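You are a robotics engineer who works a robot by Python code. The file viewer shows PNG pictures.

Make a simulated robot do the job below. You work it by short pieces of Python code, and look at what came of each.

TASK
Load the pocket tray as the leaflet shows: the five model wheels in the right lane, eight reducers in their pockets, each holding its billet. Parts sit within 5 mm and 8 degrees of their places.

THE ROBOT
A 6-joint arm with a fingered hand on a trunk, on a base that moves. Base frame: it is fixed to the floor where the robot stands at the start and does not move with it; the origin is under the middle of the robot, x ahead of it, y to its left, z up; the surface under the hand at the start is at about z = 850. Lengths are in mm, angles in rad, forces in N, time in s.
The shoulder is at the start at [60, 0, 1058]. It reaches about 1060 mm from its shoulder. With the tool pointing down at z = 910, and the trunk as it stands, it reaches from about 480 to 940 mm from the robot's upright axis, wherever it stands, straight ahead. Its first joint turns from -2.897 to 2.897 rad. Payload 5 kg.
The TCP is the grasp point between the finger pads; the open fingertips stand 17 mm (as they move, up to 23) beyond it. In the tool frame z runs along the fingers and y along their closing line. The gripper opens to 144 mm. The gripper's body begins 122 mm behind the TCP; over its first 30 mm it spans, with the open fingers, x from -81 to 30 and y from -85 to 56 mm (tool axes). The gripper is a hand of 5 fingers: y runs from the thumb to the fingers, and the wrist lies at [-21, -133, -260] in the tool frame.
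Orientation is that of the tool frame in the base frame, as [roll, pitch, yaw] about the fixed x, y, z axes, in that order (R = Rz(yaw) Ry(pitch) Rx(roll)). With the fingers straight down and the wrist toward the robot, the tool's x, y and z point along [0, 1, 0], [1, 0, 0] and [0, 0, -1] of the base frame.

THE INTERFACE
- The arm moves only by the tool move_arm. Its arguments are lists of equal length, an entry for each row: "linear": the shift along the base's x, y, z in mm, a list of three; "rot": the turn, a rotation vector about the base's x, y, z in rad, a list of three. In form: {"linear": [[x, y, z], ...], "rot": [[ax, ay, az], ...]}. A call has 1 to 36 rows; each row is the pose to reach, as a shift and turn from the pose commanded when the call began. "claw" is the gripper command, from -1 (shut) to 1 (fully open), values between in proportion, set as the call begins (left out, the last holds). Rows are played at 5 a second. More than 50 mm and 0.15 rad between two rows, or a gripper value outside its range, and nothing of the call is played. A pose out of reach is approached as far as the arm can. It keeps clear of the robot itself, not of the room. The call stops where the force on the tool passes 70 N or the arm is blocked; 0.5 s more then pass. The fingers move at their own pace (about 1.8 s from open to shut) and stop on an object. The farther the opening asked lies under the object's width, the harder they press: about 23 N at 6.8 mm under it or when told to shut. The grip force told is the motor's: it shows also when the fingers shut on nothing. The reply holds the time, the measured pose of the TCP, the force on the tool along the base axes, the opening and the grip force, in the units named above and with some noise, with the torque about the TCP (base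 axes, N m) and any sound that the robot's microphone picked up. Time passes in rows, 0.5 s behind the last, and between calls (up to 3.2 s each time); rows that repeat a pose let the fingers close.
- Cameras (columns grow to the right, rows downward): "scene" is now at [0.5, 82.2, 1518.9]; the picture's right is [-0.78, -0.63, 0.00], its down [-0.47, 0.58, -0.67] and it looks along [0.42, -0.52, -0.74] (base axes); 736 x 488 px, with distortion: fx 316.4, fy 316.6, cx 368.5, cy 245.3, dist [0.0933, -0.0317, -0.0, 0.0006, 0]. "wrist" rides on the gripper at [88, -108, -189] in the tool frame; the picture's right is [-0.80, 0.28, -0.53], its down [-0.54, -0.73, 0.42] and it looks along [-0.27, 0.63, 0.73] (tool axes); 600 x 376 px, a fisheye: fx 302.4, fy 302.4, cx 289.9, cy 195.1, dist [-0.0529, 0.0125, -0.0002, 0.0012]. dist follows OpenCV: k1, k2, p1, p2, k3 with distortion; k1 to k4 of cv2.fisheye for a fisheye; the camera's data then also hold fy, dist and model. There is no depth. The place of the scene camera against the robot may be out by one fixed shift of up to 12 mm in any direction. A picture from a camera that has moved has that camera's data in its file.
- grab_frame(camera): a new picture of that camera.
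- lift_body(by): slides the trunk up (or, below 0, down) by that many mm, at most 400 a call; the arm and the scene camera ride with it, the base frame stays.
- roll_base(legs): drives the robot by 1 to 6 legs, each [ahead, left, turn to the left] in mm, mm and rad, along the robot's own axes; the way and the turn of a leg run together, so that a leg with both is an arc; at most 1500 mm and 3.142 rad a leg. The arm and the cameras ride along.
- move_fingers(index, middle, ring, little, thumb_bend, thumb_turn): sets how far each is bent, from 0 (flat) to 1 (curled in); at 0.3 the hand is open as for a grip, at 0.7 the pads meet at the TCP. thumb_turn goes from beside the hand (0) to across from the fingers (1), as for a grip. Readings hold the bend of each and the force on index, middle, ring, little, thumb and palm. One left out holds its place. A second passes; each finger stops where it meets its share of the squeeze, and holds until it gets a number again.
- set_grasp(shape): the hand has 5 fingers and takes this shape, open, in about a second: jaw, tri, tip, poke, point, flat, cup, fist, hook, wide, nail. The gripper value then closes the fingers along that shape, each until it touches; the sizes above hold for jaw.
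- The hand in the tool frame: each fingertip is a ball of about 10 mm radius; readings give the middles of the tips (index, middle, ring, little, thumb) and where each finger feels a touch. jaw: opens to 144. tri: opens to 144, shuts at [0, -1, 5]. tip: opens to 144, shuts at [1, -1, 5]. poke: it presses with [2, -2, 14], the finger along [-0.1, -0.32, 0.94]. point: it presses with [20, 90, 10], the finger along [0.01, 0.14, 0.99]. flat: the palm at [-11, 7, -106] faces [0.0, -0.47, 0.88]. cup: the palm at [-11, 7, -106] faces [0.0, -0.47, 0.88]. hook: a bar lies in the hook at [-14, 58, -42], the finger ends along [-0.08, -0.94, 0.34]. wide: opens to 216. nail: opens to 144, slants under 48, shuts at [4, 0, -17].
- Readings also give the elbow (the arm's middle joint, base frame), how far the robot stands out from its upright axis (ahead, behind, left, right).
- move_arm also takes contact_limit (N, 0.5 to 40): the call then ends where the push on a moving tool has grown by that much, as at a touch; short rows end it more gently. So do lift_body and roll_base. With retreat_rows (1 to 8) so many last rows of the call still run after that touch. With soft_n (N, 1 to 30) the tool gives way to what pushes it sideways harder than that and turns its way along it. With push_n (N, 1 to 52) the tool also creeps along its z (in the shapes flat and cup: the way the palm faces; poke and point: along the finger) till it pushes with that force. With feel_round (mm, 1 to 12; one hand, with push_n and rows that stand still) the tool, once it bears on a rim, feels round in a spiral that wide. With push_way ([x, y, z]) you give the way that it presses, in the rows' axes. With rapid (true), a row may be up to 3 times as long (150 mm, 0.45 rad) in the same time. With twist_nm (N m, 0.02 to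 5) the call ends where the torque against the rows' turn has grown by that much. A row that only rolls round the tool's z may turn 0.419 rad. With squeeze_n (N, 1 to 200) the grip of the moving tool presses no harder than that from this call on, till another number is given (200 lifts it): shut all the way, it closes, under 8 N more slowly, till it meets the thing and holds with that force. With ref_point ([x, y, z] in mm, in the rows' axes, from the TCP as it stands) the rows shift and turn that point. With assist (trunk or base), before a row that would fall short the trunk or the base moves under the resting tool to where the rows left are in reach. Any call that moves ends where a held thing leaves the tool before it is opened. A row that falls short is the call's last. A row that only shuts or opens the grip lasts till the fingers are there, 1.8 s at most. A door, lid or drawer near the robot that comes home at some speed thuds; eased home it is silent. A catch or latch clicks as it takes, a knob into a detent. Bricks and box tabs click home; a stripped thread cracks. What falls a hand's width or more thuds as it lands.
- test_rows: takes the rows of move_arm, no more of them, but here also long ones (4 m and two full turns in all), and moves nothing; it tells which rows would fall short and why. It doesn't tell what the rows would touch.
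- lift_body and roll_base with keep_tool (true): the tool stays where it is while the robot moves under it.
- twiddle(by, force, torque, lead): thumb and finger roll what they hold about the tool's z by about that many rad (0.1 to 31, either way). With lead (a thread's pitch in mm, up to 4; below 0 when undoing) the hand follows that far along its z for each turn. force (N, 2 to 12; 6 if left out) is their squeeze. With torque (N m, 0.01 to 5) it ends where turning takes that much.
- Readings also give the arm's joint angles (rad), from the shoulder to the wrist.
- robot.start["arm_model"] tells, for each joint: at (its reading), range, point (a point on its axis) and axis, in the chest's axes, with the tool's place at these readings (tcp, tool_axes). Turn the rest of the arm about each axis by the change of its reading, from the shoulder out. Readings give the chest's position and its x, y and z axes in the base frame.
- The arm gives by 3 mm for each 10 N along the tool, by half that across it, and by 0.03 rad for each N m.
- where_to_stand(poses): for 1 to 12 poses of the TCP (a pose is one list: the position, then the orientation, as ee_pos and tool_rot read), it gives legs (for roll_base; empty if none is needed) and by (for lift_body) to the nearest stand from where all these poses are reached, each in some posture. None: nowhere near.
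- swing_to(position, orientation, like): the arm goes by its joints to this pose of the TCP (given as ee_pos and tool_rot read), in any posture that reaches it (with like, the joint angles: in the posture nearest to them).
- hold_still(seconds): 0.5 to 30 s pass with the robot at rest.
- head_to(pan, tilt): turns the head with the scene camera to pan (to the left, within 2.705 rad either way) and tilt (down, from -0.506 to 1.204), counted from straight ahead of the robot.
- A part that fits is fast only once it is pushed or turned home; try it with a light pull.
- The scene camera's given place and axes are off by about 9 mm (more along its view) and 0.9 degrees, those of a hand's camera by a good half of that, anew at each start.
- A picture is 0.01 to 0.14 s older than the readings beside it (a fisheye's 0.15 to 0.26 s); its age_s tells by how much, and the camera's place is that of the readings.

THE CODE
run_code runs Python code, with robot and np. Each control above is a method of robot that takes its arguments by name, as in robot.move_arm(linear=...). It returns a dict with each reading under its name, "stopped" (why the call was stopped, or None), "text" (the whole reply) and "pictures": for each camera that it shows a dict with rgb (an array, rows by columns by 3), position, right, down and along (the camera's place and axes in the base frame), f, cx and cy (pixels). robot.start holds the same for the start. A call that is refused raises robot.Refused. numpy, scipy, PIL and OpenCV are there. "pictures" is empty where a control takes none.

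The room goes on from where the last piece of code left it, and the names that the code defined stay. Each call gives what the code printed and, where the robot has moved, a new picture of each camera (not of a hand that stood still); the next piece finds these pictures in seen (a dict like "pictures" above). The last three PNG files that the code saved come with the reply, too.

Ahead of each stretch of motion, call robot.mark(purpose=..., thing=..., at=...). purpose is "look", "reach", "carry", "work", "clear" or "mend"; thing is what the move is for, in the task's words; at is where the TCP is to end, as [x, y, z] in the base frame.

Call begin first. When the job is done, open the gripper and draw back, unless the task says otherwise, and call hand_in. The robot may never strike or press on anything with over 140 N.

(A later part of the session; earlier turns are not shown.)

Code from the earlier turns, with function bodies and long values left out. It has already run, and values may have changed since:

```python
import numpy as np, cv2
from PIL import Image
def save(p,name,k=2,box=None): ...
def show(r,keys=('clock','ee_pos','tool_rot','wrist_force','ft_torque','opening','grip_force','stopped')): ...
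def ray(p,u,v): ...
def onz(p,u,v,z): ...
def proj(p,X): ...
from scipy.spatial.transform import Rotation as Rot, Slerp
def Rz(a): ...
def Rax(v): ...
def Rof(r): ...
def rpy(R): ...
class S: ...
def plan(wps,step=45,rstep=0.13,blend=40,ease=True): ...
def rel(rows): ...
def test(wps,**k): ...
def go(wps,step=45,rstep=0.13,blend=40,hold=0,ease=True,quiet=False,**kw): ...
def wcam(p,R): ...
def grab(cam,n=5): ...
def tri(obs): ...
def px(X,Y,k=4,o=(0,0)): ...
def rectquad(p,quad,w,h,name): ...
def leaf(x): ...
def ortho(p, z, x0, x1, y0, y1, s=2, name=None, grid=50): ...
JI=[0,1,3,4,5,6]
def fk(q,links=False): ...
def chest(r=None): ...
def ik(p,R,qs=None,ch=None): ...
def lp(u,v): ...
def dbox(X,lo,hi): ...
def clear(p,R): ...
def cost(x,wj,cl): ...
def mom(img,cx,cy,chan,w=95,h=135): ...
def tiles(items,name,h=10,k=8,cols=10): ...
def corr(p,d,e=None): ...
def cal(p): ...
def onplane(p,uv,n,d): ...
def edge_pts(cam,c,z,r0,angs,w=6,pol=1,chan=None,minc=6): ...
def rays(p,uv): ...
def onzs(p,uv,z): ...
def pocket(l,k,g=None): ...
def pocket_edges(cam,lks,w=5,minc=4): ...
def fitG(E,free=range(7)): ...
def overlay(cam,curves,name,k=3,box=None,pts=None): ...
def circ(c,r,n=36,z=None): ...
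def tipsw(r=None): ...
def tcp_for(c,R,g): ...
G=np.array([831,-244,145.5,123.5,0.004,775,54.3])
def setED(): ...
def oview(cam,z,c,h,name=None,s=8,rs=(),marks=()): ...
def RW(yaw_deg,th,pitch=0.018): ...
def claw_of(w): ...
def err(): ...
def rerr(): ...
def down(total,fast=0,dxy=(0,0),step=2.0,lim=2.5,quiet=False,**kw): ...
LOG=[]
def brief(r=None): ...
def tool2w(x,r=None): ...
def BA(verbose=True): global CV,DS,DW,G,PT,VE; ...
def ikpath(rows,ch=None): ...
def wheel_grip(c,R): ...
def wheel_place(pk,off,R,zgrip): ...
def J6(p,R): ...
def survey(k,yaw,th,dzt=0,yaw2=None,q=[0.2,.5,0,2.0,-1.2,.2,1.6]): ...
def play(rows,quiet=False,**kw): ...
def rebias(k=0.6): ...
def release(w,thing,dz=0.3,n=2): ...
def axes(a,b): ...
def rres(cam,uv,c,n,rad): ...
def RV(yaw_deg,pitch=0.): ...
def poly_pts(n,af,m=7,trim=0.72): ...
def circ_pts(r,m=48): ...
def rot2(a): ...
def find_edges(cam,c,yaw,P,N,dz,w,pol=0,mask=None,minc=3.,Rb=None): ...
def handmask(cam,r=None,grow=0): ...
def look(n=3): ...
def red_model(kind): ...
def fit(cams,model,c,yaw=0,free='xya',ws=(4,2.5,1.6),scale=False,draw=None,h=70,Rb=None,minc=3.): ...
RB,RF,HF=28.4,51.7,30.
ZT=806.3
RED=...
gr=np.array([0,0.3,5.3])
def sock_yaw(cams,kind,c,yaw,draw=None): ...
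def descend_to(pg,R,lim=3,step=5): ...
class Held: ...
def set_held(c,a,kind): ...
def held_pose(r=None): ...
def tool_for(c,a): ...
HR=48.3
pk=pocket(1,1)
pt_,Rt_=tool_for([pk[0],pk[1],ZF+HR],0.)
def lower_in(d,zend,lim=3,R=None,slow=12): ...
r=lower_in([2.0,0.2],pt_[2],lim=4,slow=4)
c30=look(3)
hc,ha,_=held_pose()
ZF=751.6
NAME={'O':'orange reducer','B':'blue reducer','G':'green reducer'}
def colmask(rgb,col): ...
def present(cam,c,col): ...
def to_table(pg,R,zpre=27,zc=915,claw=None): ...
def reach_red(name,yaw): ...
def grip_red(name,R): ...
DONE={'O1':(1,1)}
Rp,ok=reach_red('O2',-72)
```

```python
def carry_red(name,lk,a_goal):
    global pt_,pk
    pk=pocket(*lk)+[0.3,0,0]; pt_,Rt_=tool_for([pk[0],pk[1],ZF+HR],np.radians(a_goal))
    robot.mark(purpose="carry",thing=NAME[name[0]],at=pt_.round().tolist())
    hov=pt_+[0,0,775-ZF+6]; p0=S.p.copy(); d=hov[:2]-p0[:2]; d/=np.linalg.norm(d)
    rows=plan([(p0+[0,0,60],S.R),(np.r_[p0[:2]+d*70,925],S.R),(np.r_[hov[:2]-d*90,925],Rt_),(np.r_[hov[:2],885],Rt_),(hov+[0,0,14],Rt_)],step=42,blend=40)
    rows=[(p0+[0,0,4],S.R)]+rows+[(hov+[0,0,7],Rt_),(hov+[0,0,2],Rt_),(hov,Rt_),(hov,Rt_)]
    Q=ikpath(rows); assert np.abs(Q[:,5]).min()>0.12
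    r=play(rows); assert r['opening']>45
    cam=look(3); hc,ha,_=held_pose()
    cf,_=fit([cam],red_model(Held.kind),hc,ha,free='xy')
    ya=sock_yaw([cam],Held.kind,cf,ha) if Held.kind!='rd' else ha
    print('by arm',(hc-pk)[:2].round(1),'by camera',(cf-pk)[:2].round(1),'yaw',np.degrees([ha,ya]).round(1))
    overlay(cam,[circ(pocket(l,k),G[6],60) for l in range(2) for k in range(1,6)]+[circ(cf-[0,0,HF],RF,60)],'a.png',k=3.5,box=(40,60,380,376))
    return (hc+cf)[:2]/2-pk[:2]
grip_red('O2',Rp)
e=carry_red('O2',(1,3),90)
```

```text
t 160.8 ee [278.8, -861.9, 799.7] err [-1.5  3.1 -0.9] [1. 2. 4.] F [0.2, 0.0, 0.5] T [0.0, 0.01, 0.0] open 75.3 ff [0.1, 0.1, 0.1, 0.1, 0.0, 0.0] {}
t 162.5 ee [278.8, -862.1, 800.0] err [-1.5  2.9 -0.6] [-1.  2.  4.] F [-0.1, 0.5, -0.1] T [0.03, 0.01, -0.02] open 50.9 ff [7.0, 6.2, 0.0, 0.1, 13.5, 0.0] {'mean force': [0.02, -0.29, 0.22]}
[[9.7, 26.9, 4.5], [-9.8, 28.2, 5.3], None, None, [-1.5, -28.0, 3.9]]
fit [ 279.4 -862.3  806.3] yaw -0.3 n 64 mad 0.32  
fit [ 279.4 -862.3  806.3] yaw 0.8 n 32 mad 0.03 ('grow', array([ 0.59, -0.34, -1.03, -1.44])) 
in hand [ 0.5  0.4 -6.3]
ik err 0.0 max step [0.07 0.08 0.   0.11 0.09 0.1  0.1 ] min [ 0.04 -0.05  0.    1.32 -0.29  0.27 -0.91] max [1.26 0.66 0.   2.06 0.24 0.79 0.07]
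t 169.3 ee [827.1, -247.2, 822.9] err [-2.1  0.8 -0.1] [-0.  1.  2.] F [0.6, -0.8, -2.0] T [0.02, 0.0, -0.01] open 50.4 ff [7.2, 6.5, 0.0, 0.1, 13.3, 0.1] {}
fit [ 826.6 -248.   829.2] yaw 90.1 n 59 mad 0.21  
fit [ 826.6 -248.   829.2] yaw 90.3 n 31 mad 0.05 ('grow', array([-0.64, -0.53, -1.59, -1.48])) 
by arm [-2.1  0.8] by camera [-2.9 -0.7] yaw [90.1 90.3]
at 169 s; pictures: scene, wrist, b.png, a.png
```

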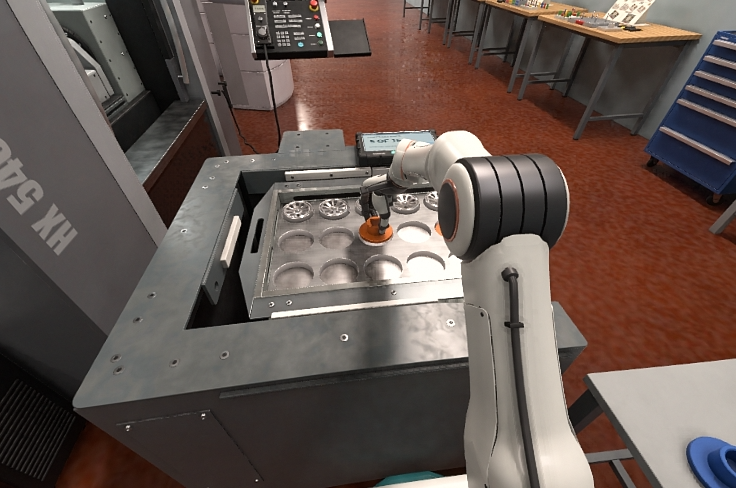

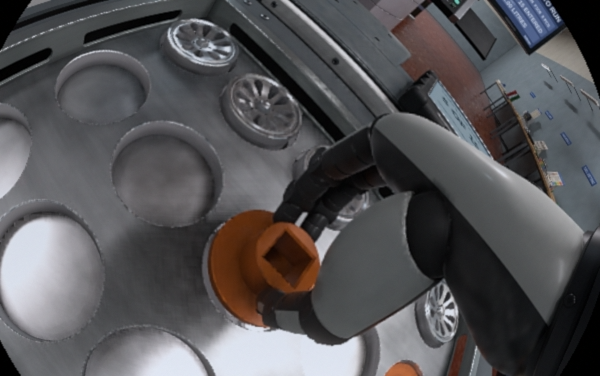

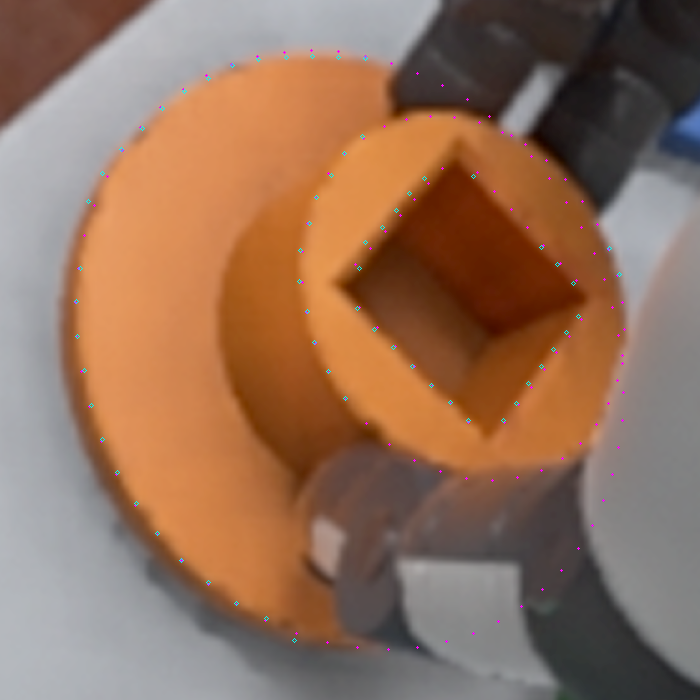

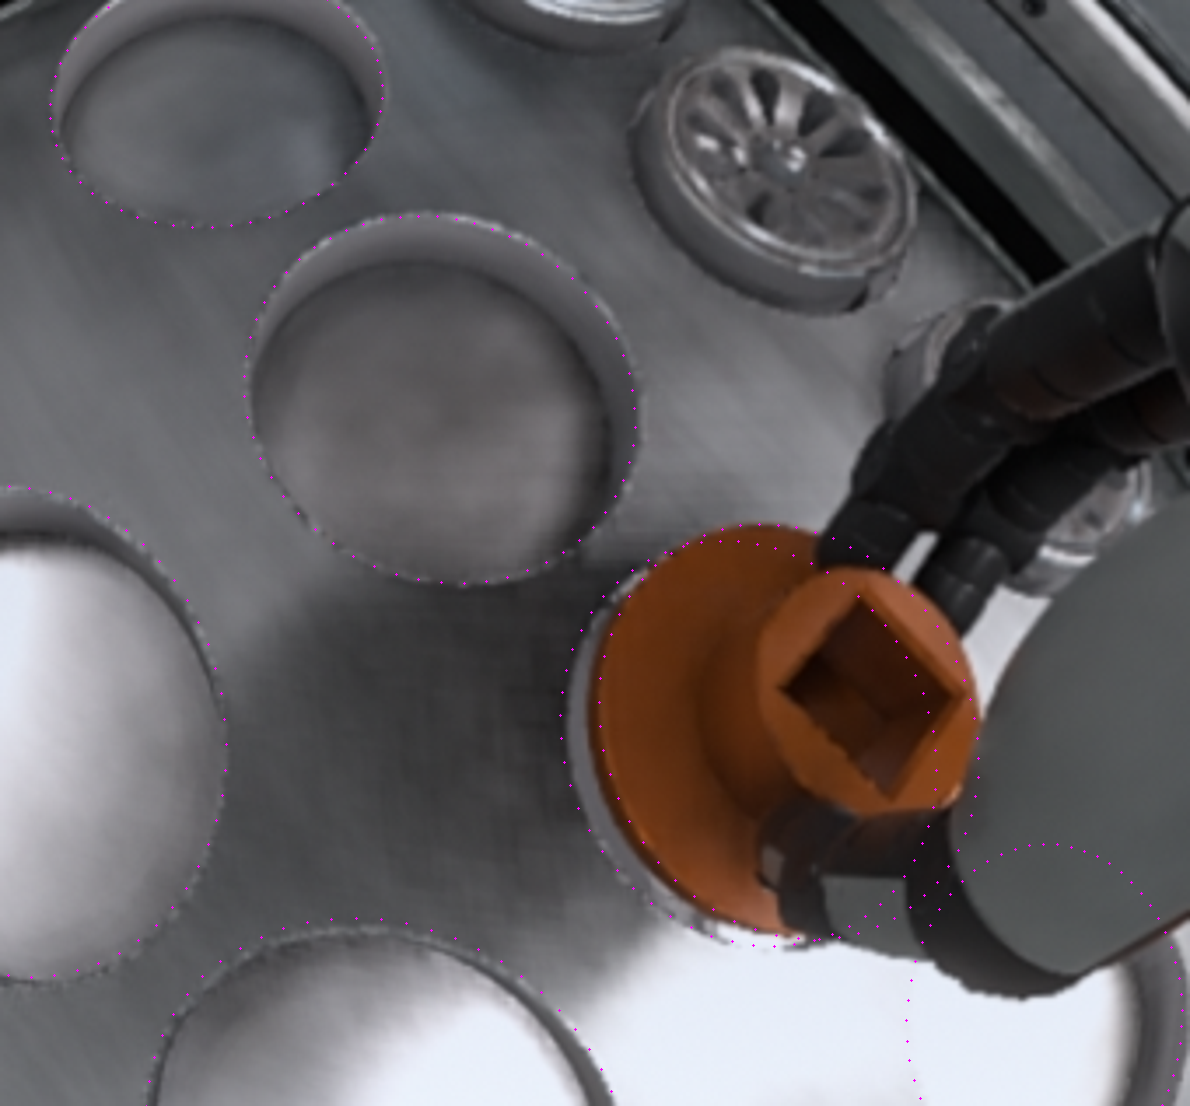

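```python
def jac(q):
    J=np.zeros((6,6)); p0,R0_=fk(q)
    for j,i in enumerate(JI):
        qq=q.copy(); qq[i]+=1e-5; p1,R1_=fk(qq); J[:3,j]=(p1-p0)/1e-5; J[3:,j]=Rot.from_matrix(R1_@R0_.T).as_rotvec()/1e-5
    return J
for pc,Rc,pm_,Rm_,q,qb,st in LOG[-16:]:
    e_=np.r_[pm_-pc,Rot.from_matrix(Rm_@Rc.T).as_rotvec()]; J=jac(q); dq=np.linalg.solve(J,e_)
    dn=np.linalg.solve(J,[0,0,-10,0,0,0]); rad=np.array([np.cos(-q[0]),np.sin(-q[0])]); tg_=np.array([-rad[1],rad[0]])
    print(pm_.round(),'rad %.1f tan %.1f z %.1f'%(e_[:2]@rad,e_[:2]@tg_,e_[2]),'dq',(dq*1000).round(1),'moved',((q-qb)[JI]*1000).round(),'down dir',(dn*1000).round(),'stop' if st else '')
```

```text
[ 972. -492.  811.] rad -0.9 tan -0.3 z 0.0 dq [-1.2 -1.8  1.5 -8.7  2.9  2.8] moved [ -6.  13. -16.  -5.   1.   7.] down dir [  0.   3.  19.  16. -24.  -5.] stop
[ 975. -494.  792.] rad -1.4 tan -0.5 z 0.0 dq [ -0.1 -18.2  33.8   9.9 -18.6  -5. ] moved [  2.  41. -28.  14. -17.  -6.] down dir [  0.   4.  16.  16. -23.  -6.] stop
[ 976. -493.  794.] rad -0.7 tan -0.0 z 0.6 dq [-0.8 -9.3 15.7  1.8 -8.4  0.2] moved [  0.   7. -14.  -4.   9.   0.] down dir [  0.   4.  17.  16. -23.  -6.] 
[ 284. -736.  864.] rad 1.0 tan 0.5 z -1.1 dq [ -6.    2.4  -0.  -10.  -10.6  16.7] moved [ 1007. -1293.  1768.   311.  -337.   437.] down dir [  0.  15.  12.  40. -26. -30.] 
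[ 281. -735.  829.] rad -1.0 tan 0.1 z 1.6 dq [ -0.9  -5.3   0.7 -10.3   4.6   1.2] moved [  11.   59.   32.  169.  -68. -159.] down dir [  0.  18.   9.  54. -23. -46.] 
[ 283. -688.  827.] rad 0.8 tan 0.2 z 0.8 dq [-0.7  0.6 -3.  -2.5  2.3 -4.2] moved [ -48. -118.  132.   -7.  -41.   63.] down dir [  0.  20.  10.  65. -26. -55.] 
[ 284. -685.  801.] rad -1.3 tan 1.0 z 1.8 dq [ -2.8  -6.5   0.3 -23.3   5.7  15.1] moved [   0.   50.   28.  202.  -62. -182.] down dir [  0.  23.   8.  90. -21. -82.] 
[ 284. -685.  801.] rad -1.3 tan 1.0 z 1.6 dq [ -2.8  -6.1   0.5 -21.6   5.2  13.5] moved [ 0.  0.  0.  2. -2.  0.] down dir [  0.  23.   8.  90. -21. -83.] 
[ 830. -492.  826.] rad -0.5 tan 1.3 z 0.3 dq [ -4.   -1.8   2.3 -12.2   1.1   9.8] moved [ -989.   758. -1131. -1291.   305.  1571.] down dir [  0.  10.   9.  -3. -21.  16.] 
[ 828. -495.  813.] rad -2.0 tan -0.2 z 0.0 dq [-0.4 -4.7  7.2 -1.7 -1.3 -4.6] moved [  5.  10.  14.  22. -33. -19.] down dir [  0.  11.   8.  -3. -21.  16.] stop
[ 832. -494.  794.] rad -0.5 tan 1.2 z 0.0 dq [-2.6 -0.3 -0.1 -3.9  2.6 -3.3] moved [ -2.  28.   2.  -8. -35.  30.] down dir [  0.  11.   7.  -4. -20.  16.] stop
[ 831. -494.  795.] rad -1.6 tan 0.8 z -0.1 dq [-1.2 -3.8  6.2  0.5 -1.7 -4.6] moved [ 2.  2. -3.  3.  2. -5.] down dir [  0.  11.   7.  -4. -20.  16.] 
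[ 281. -866.  829.] rad 0.2 tan -1.5 z -0.3 dq [  3.    0.7  -0.    9.2  -1.4 -14.8] moved [1005. -469.  631.  368. -223. -397.] down dir [  0.  15.   8.   9. -27.   5.] 
[ 279. -862.  800.] rad -3.4 tan -0.5 z -0.9 dq [  0.9  -5.9  10.3   7.   -3.1 -10.3] moved [  4.  40.  30.  39. -79.  -1.] down dir [  0.  16.   6.  11. -26.   2.] 
[ 279. -862.  800.] rad -3.2 tan -0.5 z -0.6 dq [  1.1  -6.8  11.5   8.6  -6.1 -10.5] moved [ 0.  0.  0. -4.  0.  3.] down dir [  0.  16.   6.  11. -26.   2.] 
[ 827. -247.  823.] rad -2.1 tan 0.7 z -0.1 dq [-1.  -5.   8.   1.8 -1.8 -1.8] moved [-1231.   340.  -585.   280.   360.  -681.] down dir [  0.  11.   8.  19. -20. -10.]
at 169 s; pictures: none, as the robot has not moved
```

```python
r=lower_in(-e*0.9,pt_[2],lim=5,slow=8)
assert abs(r['ee_pos'][2]-pt_[2])<2.5
print(held_pose()[0].round(1),pk)
release(74,"orange reducer",dz=0.5,n=2); DONE['O2']=(1,3)
Rp,ok=reach_red('B1',-68); print(ok)
```

```text
touch in row 11 of 11
t 172.2 ee [829.4, -245.1, 793.4] err [-2.1  2.9  0. ] [-0.  1.  2.] F [0.2, 0.1, -1.2] T [-0.01, 0.01, 0.02] open 50.4 ff [7.4, 6.8, 0.0, 0.0, 13.9, 0.1] {}
above goal -0.2
[ 829.6 -244.5  799.7] [ 829.44351974 -247.36488388  774.96064325]
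t 174.1 ee [829.3, -244.7, 793.3] err [-2.2  3.3 -0.6] [-0.  1.  2.] F [-0.2, 0.1, 0.3] T [-0.01, 0.01, 0.03] open 76.0 ff [0.0, 0.0, 0.0, 0.1, 0.0, 0.1] {}
ik err 0.0 max step [0.07 0.08 0.   0.08 0.07 0.06 0.1 ] min [ 0.04  0.11  0.    1.36 -0.14  0.54 -1.06] max [ 1.34  0.67  0.    1.91  0.3   0.8  -0.19]
t 180.4 ee [280.8, -995.6, 830.2] err [-1.1 -1.4  0.6] [6. 3. 4.] F [-1.0, 0.4, 0.1] T [-0.03, -0.01, 0.0] open 76.0 ff [0.0, 0.0, 0.0, 0.0, 0.0, 0.0] {}
fit [ 280.7 -993.5  806.3] yaw 0.0 n 93 mad 0.41  
moved [-1.3  1.   0. ] present [1.0, 0.0]
True
at 180 s; pictures: scene, wrist, a.png
```

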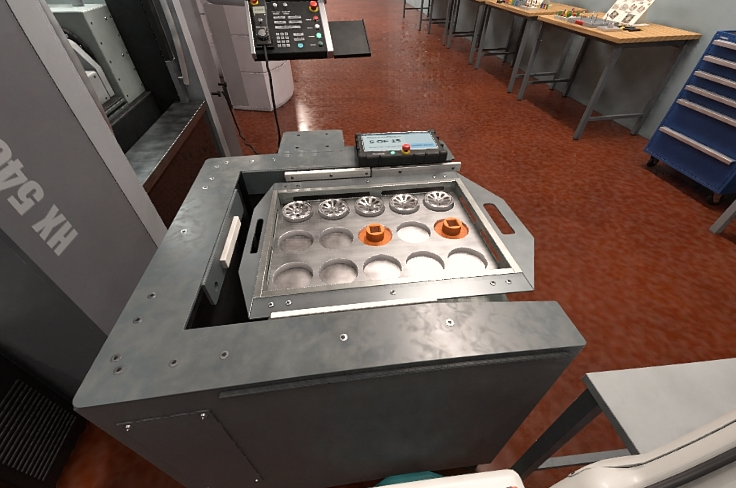

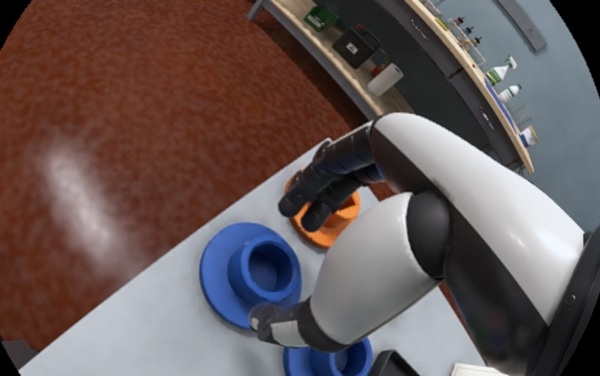

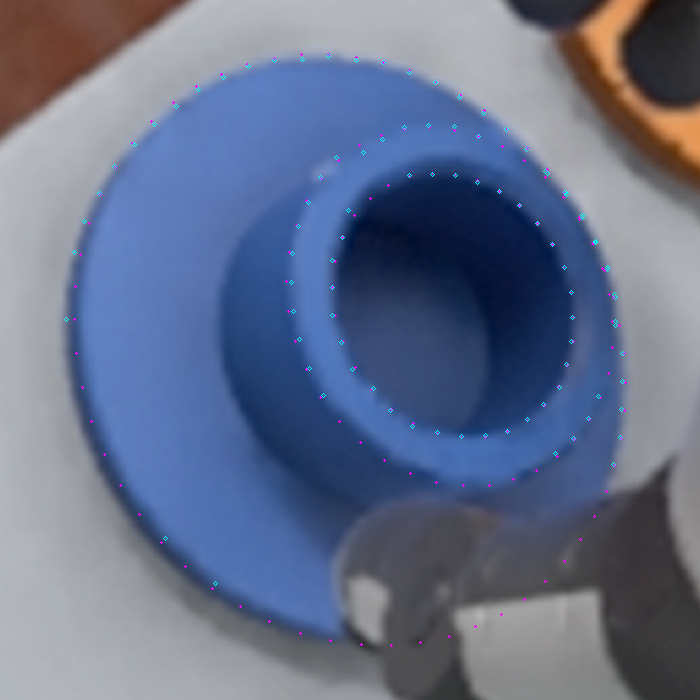

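```python
grip_red('B1',Rp)
e=carry_red('B1',(1,4),62)
```

```text
t 182.0 ee [279.0, -992.0, 801.6] err [-1.6  1.2  1. ] [6. 3. 4.] F [1.1, 0.1, 0.1] T [0.03, -0.03, 0.0] open 76.0 ff [0.0, 0.0, 0.0, 0.0, 0.0, 0.0] {}
t 183.8 ee [278.9, -992.1, 801.8] err [-1.7  1.1  1.2] [6. 3. 4.] F [-0.8, -0.1, 0.2] T [-0.02, -0.02, -0.02] open 50.0 ff [6.6, 7.9, 0.1, 0.0, 14.3, 0.1] {'mean force': [-0.08, -0.08, 0.02]}
[[8.3, 27.0, 5.1], [-9.4, 27.9, 5.3], None, None, [1.6, -28.4, 3.9]]
fit [ 279.1 -991.3  806.3] yaw 0.0 n 58 mad 0.41  
in hand [ 0.5 -0.7 -4.5]
ik err 0.0 max step [0.08 0.09 0.   0.09 0.06 0.08 0.07] min [-0.24 -0.02  0.    1.29 -0.55  0.48 -0.47] max [1.34 0.67 0.   2.03 0.11 0.76 0.44]
t 191.8 ee [829.3, -122.9, 825.1] err [-0.6  1.5  0.3] [-4.  3.  4.] F [0.7, -0.2, -2.2] T [0.06, -0.02, 0.0] open 49.3 ff [6.4, 8.3, 0.0, 0.0, 14.0, 0.1] {}
fit [ 827.5 -122.9  829.6] yaw 62.2 n 47 mad 0.48  
by arm [-0.6  1.5] by camera [-1.8  0.9] yaw [62.2 62.2]
at 192 s; pictures: scene, wrist, b.png, a.png
```

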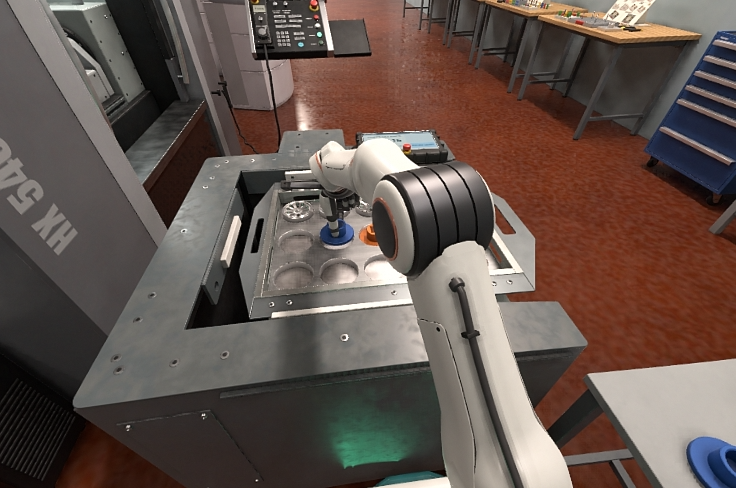

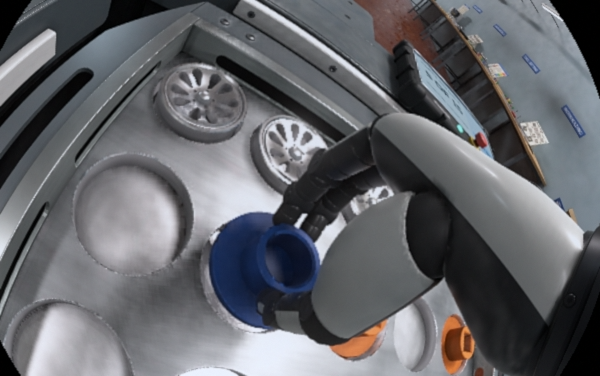

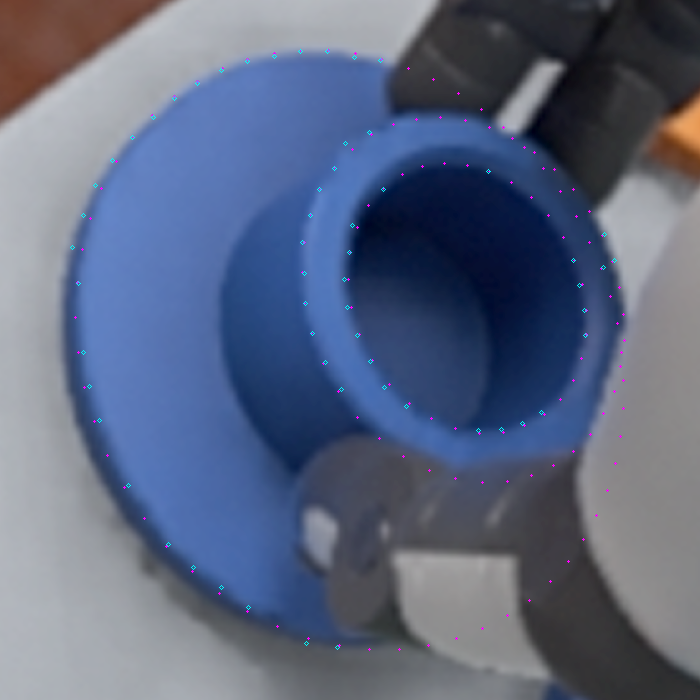

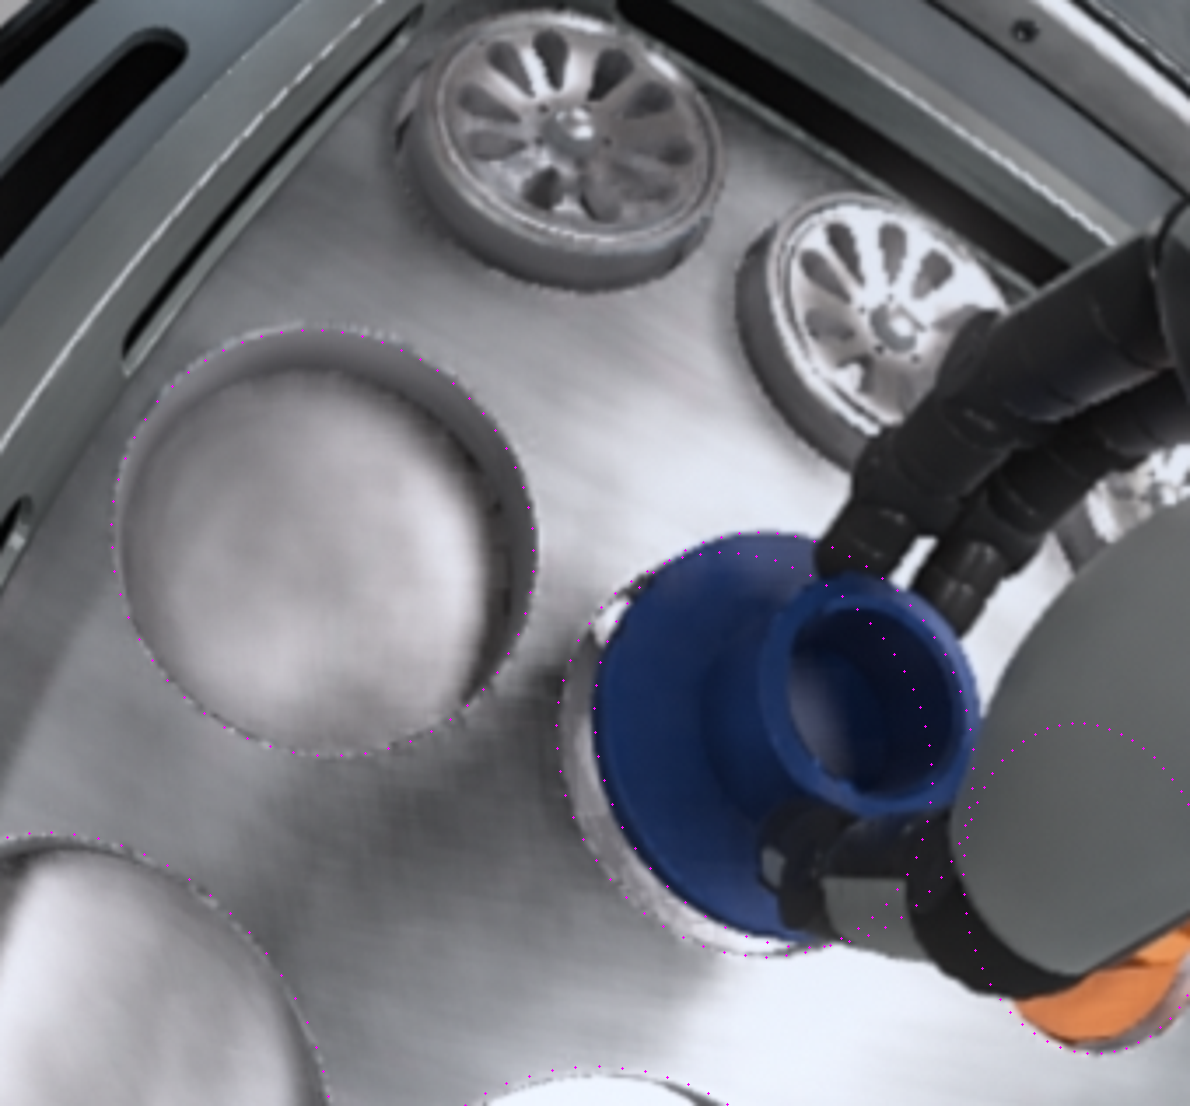

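```python
def seat_red(name,lk,e):
    r=lower_in(-e*0.9,pt_[2],lim=5,slow=8)
    print('in pocket',(held_pose()[0]-pk).round(1),np.degrees(held_pose()[1]).round(1))
    assert abs(r['ee_pos'][2]-pt_[2])<2.5
    release(74,NAME[name[0]],dz=0.5,n=2); DONE[name]=lk
seat_red('B1',(1,4),e)
Rp,ok=reach_red('O3',-80); print(ok,S.last['joint angles'])
```

```text
touch in row 7 of 11
t 193.7 ee [829.5, -122.6, 814.0] err [-1.5  2.8  0. ] [-4.  1.  4.] F [-0.5, 0.8, 0.1] T [0.01, -0.02, 0.01] open 49.1 ff [7.3, 7.3, 0.1, 0.1, 14.9, 0.0] {}
above goal 18.6
in pocket [-0.4  1.8 43.5] 62.2
Traceback (most recent call last):
  File "code79", line 7, in <module>
    seat_red('B1',(1,4),e)
    ~~~~~~~~^^^^^^^^^^^^^^
  File "code79", line 5, in seat_red
    assert abs(r['ee_pos'][2]-pt_[2])<2.5
           ^^^^^^^^^^^^^^^^^^^^^^^^^^^^^^
AssertionError
at 194 s; pictures: scene, wrist
```

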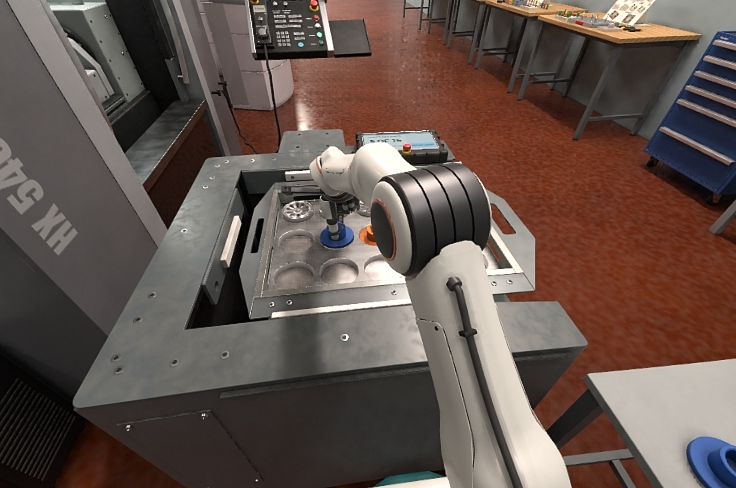

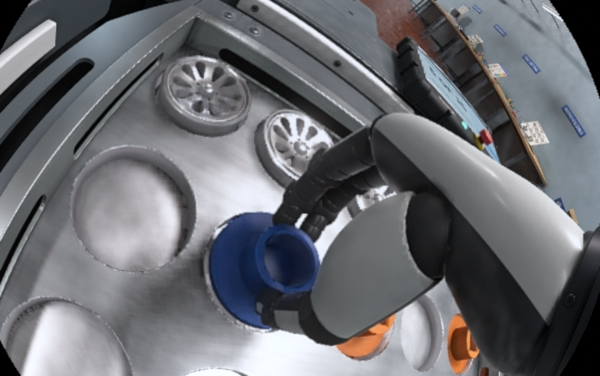

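```python
cam=look(4); hc,ha,_=held_pose(); cf,_=fit([cam],red_model('rd'),hc,ha,free='xy')
im=oview(cam,775,pk,75,s=8,rs=(54.6,)); Image.fromarray((255*(im/255.)**0.7).astype(np.uint8)).save('a.png')
P,N=circ_pts(54.6,90); print('pocket 1,5',pocket(1,5)); fit([cam],[(P,N,0,0)],pocket(1,5),0,free='xy',ws=(3,2),scale=True)
```

```text
fit [ 827.1 -122.4  818.5] yaw 62.2 n 53 mad 0.5  
pocket 1,5 [828.96953996  -0.19077449 774.96064325]
fit [829.7  -0.5 775. ] yaw 0.0 n 89 mad 0.41 ('grow', array([-0.16]))
at 194 s; pictures: a.png
```

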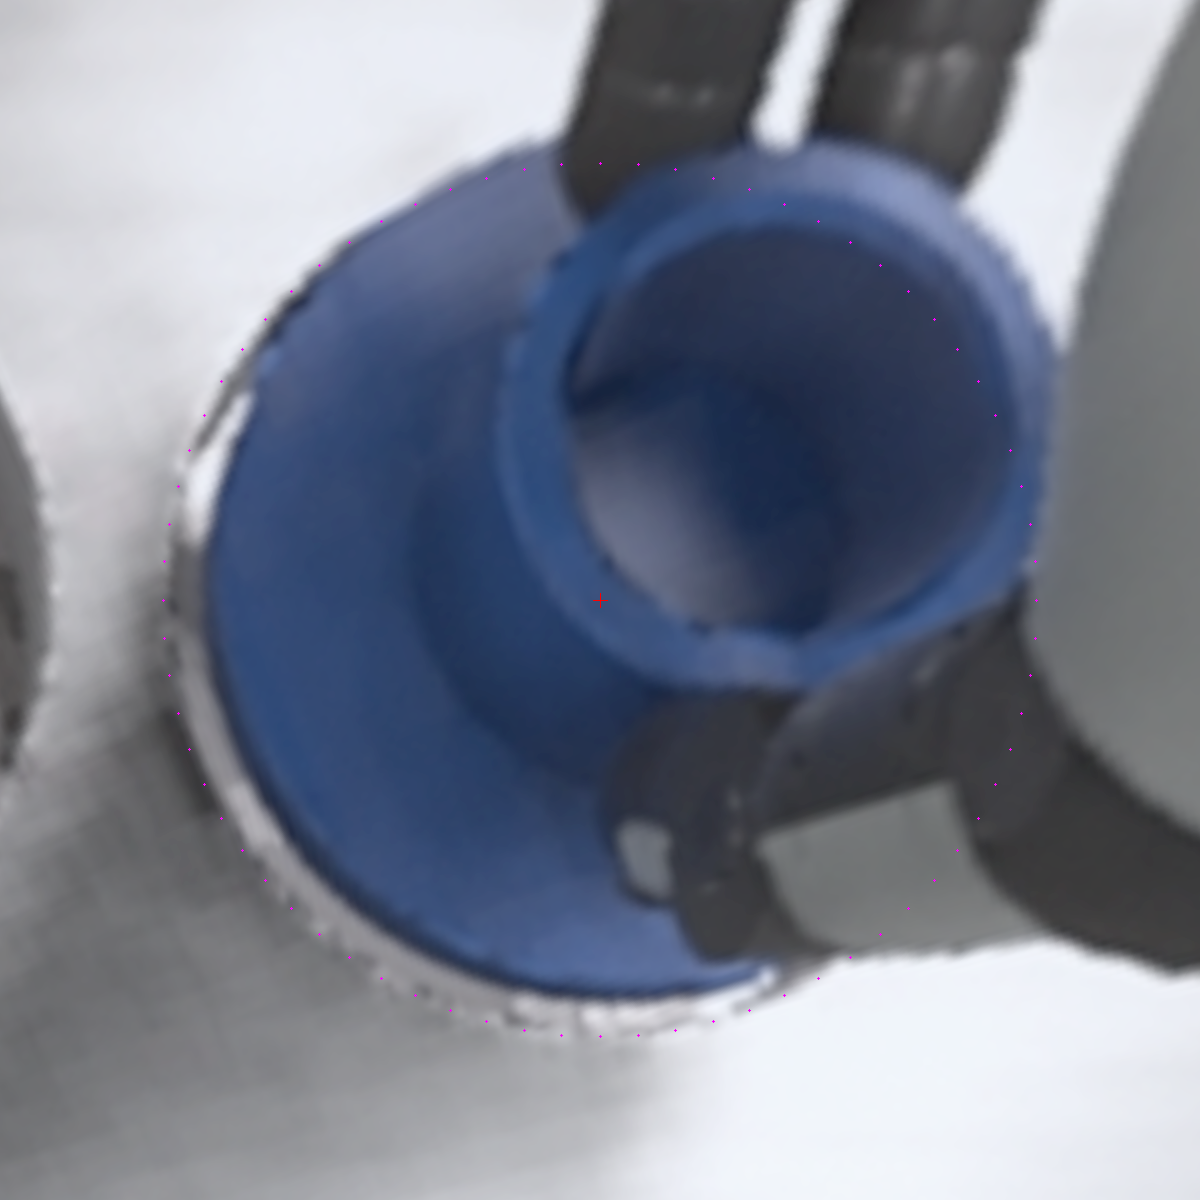

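```python
r=play([(S.p+[1.2,-2.2,0.8],S.R),(S.p+[1.8,-3,0.6],S.R)]+[(S.p+[1.8,-3,-z],S.R) for z in (1,4,8,12,15,17,19,21,23)],contact_limit=5)
print('above goal',r['ee_pos'][2]-pt_[2],'in pocket',(held_pose()[0]-pk).round(1))
assert abs(r['ee_pos'][2]-pt_[2])<2.5
release(74,"blue reducer",dz=0.5,n=2); DONE['B1']=(1,4)
Rp,ok=reach_red('O3',-80); print(ok,S.last['joint angles'])
```

```text
touch in row 4 of 11
t 195.0 ee [831.6, -125.9, 814.4] err [-1.2  2.5  0. ] [-2.  4.  4.] F [-1.9, 3.2, 0.3] T [0.0, -0.02, 0.03] open 48.9 ff [7.4, 6.9, 0.0, 0.0, 15.9, 0.0] {}
above goal 19.0 in pocket [ 1.7 -1.5 43.9]
Traceback (most recent call last):
  File "code81", line 4, in <module>
    assert abs(r['ee_pos'][2]-pt_[2])<2.5
           ^^^^^^^^^^^^^^^^^^^^^^^^^^^^^^
AssertionError
at 195 s; pictures: scene, wrist
```

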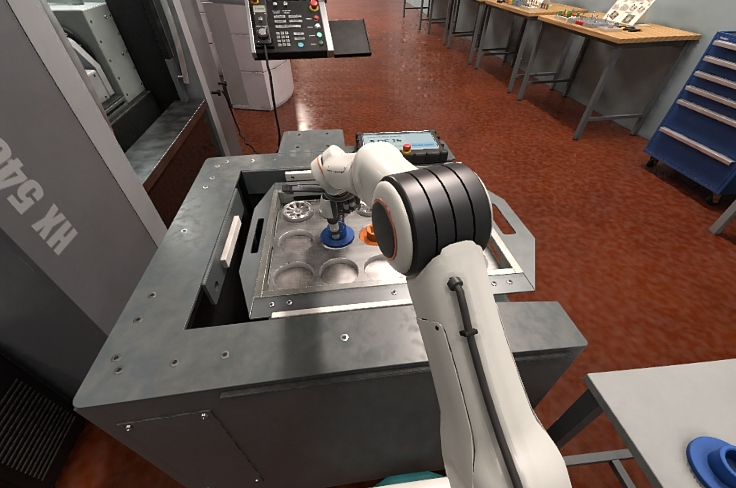

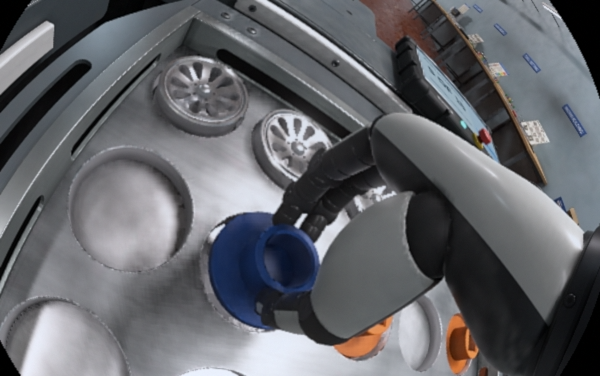

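```python
def press(n,push=5,soft=1,**kw):
    e0=err()
    r=robot.move_arm(linear=[[0,0,0]]*n,rot=[[0,0,0]]*n,push_n=push,**({} if soft is None else {'soft_n':soft}),**kw); S.last=r
    Rb=S.R; S.p=np.array(r['ee_pos']); S.R=Rof(r); brief(); print('turned',np.degrees(Rot.from_matrix(S.R@Rb.T).as_rotvec()).round(2),r['stopped'])
    print([l for l in r['text'].split('\n') if l.split(':')[0] not in('clock','ee_pos','tool_rot','wrist_force','ft_torque','opening','grip_force','shape','bend','finger forces','fingertips','joint angles','elbow','trunk travel left (down, up)','robot x, y, heading','stands out','chest position','chest axes','head pan, tilt')])
    return r
r=press(11)
print('above goal',r['ee_pos'][2]-pt_[2],'in pocket',(held_pose()[0]-pk).round(1))
```

```text
t 197.5 ee [829.8, -122.5, 810.5] err [0. 0. 0.] [0. 0. 0.] F [-0.2, 3.1, 2.2] T [-0.1, -0.06, 0.0] open 49.0 ff [7.3, 9.9, 0.0, 0.1, 15.7, 0.1] {'mean force': [-0.98, 2.69, 1.34]}
turned [-0.3  -0.09  0.22] None
['mean force: [-0.98, 2.69, 1.34]', 'touch: [[10.5, 26.2, 5.2], [-10.4, 27.3, 4.8], -, -, [1.3, -28.8, 3.9]]', "joints allow a turn about the tool's z of: [1.222, -0.175]"]
above goal 15.100000000000023 in pocket [-0.2  1.9 40. ]
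at 198 s; pictures: scene, wrist
```

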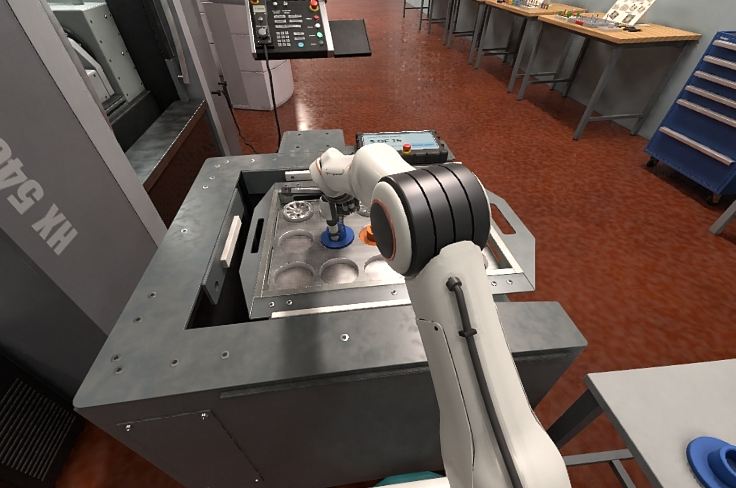

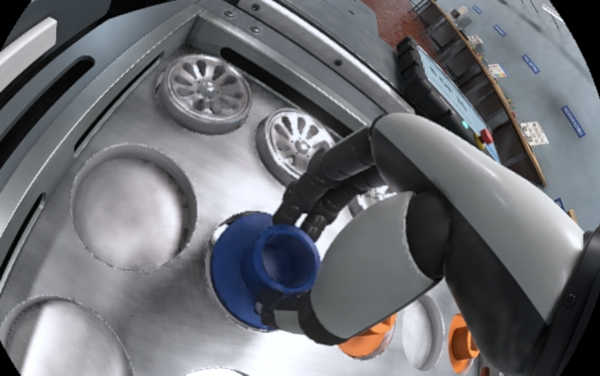

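```python
cam_prev=cam; cam=look(4); hc,ha,_=held_pose(); print(hc)
cf,_=fit([cam],red_model('rd'),hc,ha,free='xyzt',ws=(6,4,2.5,1.6),draw='a.png'); tl=fit.tilt.copy()
print('bottom centre',(cf+Rax([*tl,0])@[0,0,-43]-pk).round(1))
cf2,_=fit([cam_prev],red_model('rd'),[829,-122,818.5],ha,free='xyzt',ws=(6,4,2.5,1.6),draw='b.png'); tl2=fit.tilt.copy()
print('bottom centre before',(cf2+Rax([*tl2,0])@[0,0,-43]-pk).round(1))
im=oview(cam,775,pk,75,s=8,rs=(54.6,)); Image.fromarray((255*(im/255.)**0.7).astype(np.uint8)).save('c.png')
```

```text
[ 829.20396647 -121.89312387  814.99602926]
fit [ 826.1 -114.1  830.2] yaw 62.2 n 52 mad 0.46  ('tilt', array([-1.4,  8.7]))
bottom centre [-9.8  8.6 12.7]
fit [ 825.8 -121.3  823.1] yaw 62.2 n 50 mad 0.22  ('tilt', array([0.3, 2. ]))
bottom centre before [-5.1  2.7  5.2]
at 198 s; pictures: a.png, b.png, c.png
```

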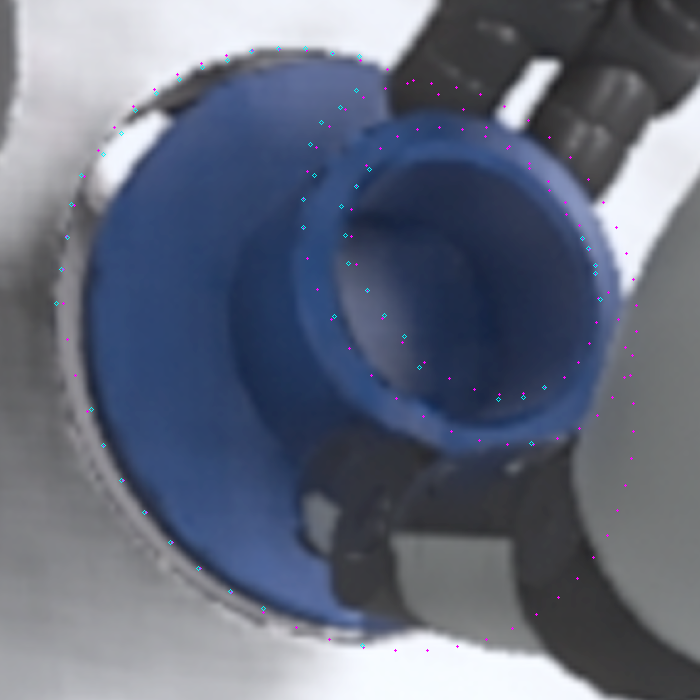

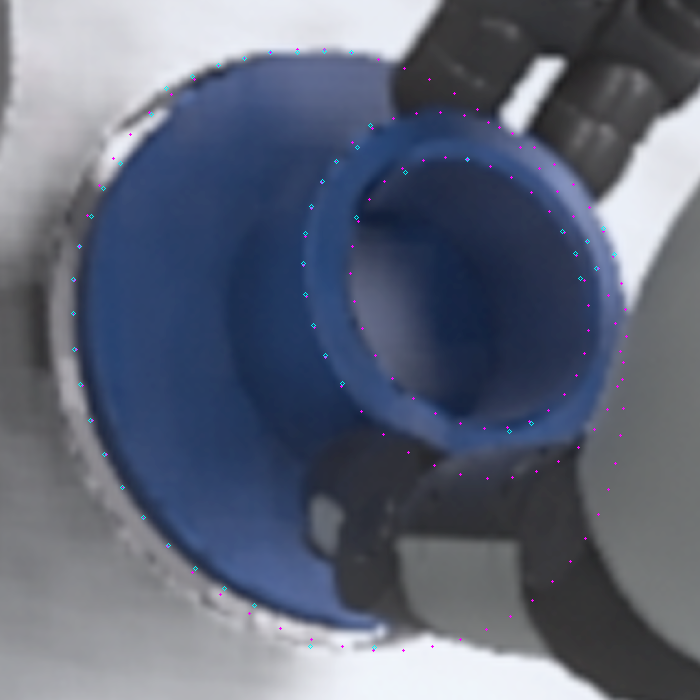

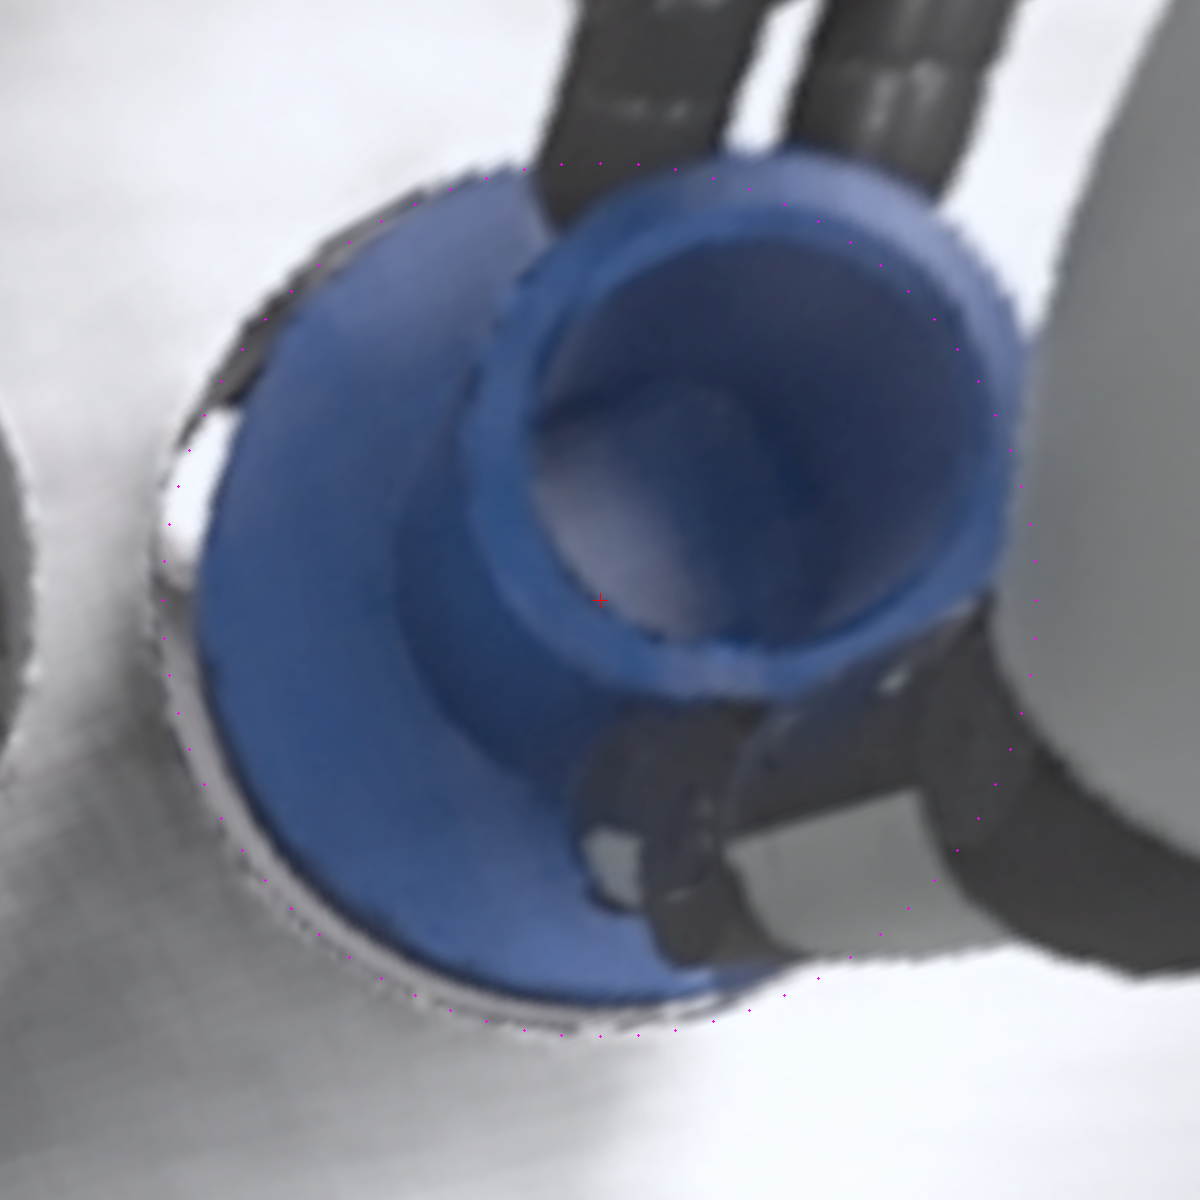

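```python
camB=[cam_prev,cam]
r=play([(S.p+[0,2.0,0.5],S.R),(S.p+[0,3.0,0.3],S.R)]+[(S.p+[0,3.0,-z],S.R) for z in (1,4,7,10,12,14,16,18,20)],contact_limit=6)
print('above goal',r['ee_pos'][2]-pt_[2],'in pocket',(held_pose()[0]-pk).round(1),r['touch'])
cam=look(4); camB.append(cam)
im=oview(cam,775,pk,75,s=7,rs=(54.6,)); Image.fromarray((255*(im/255.)**0.7).astype(np.uint8)).save('c.png')
```

```text
touch in row 11 of 11
t 200.4 ee [829.5, -120.4, 794.8] err [-0.3 -0.9  0. ] [-3. -2.  0.] F [0.2, -0.3, -1.3] T [0.08, 0.06, 0.0] open 49.1 ff [7.8, 8.4, 0.0, 0.1, 14.6, 0.1] {}
above goal -0.6000000000000227 in pocket [-0.5  4.  24.3] [[10.0, 25.6, 5.3], [-9.4, 27.1, 4.1], None, None, [0.8, -27.6, 4.5]]
at 200 s; pictures: scene, wrist, c.png
```

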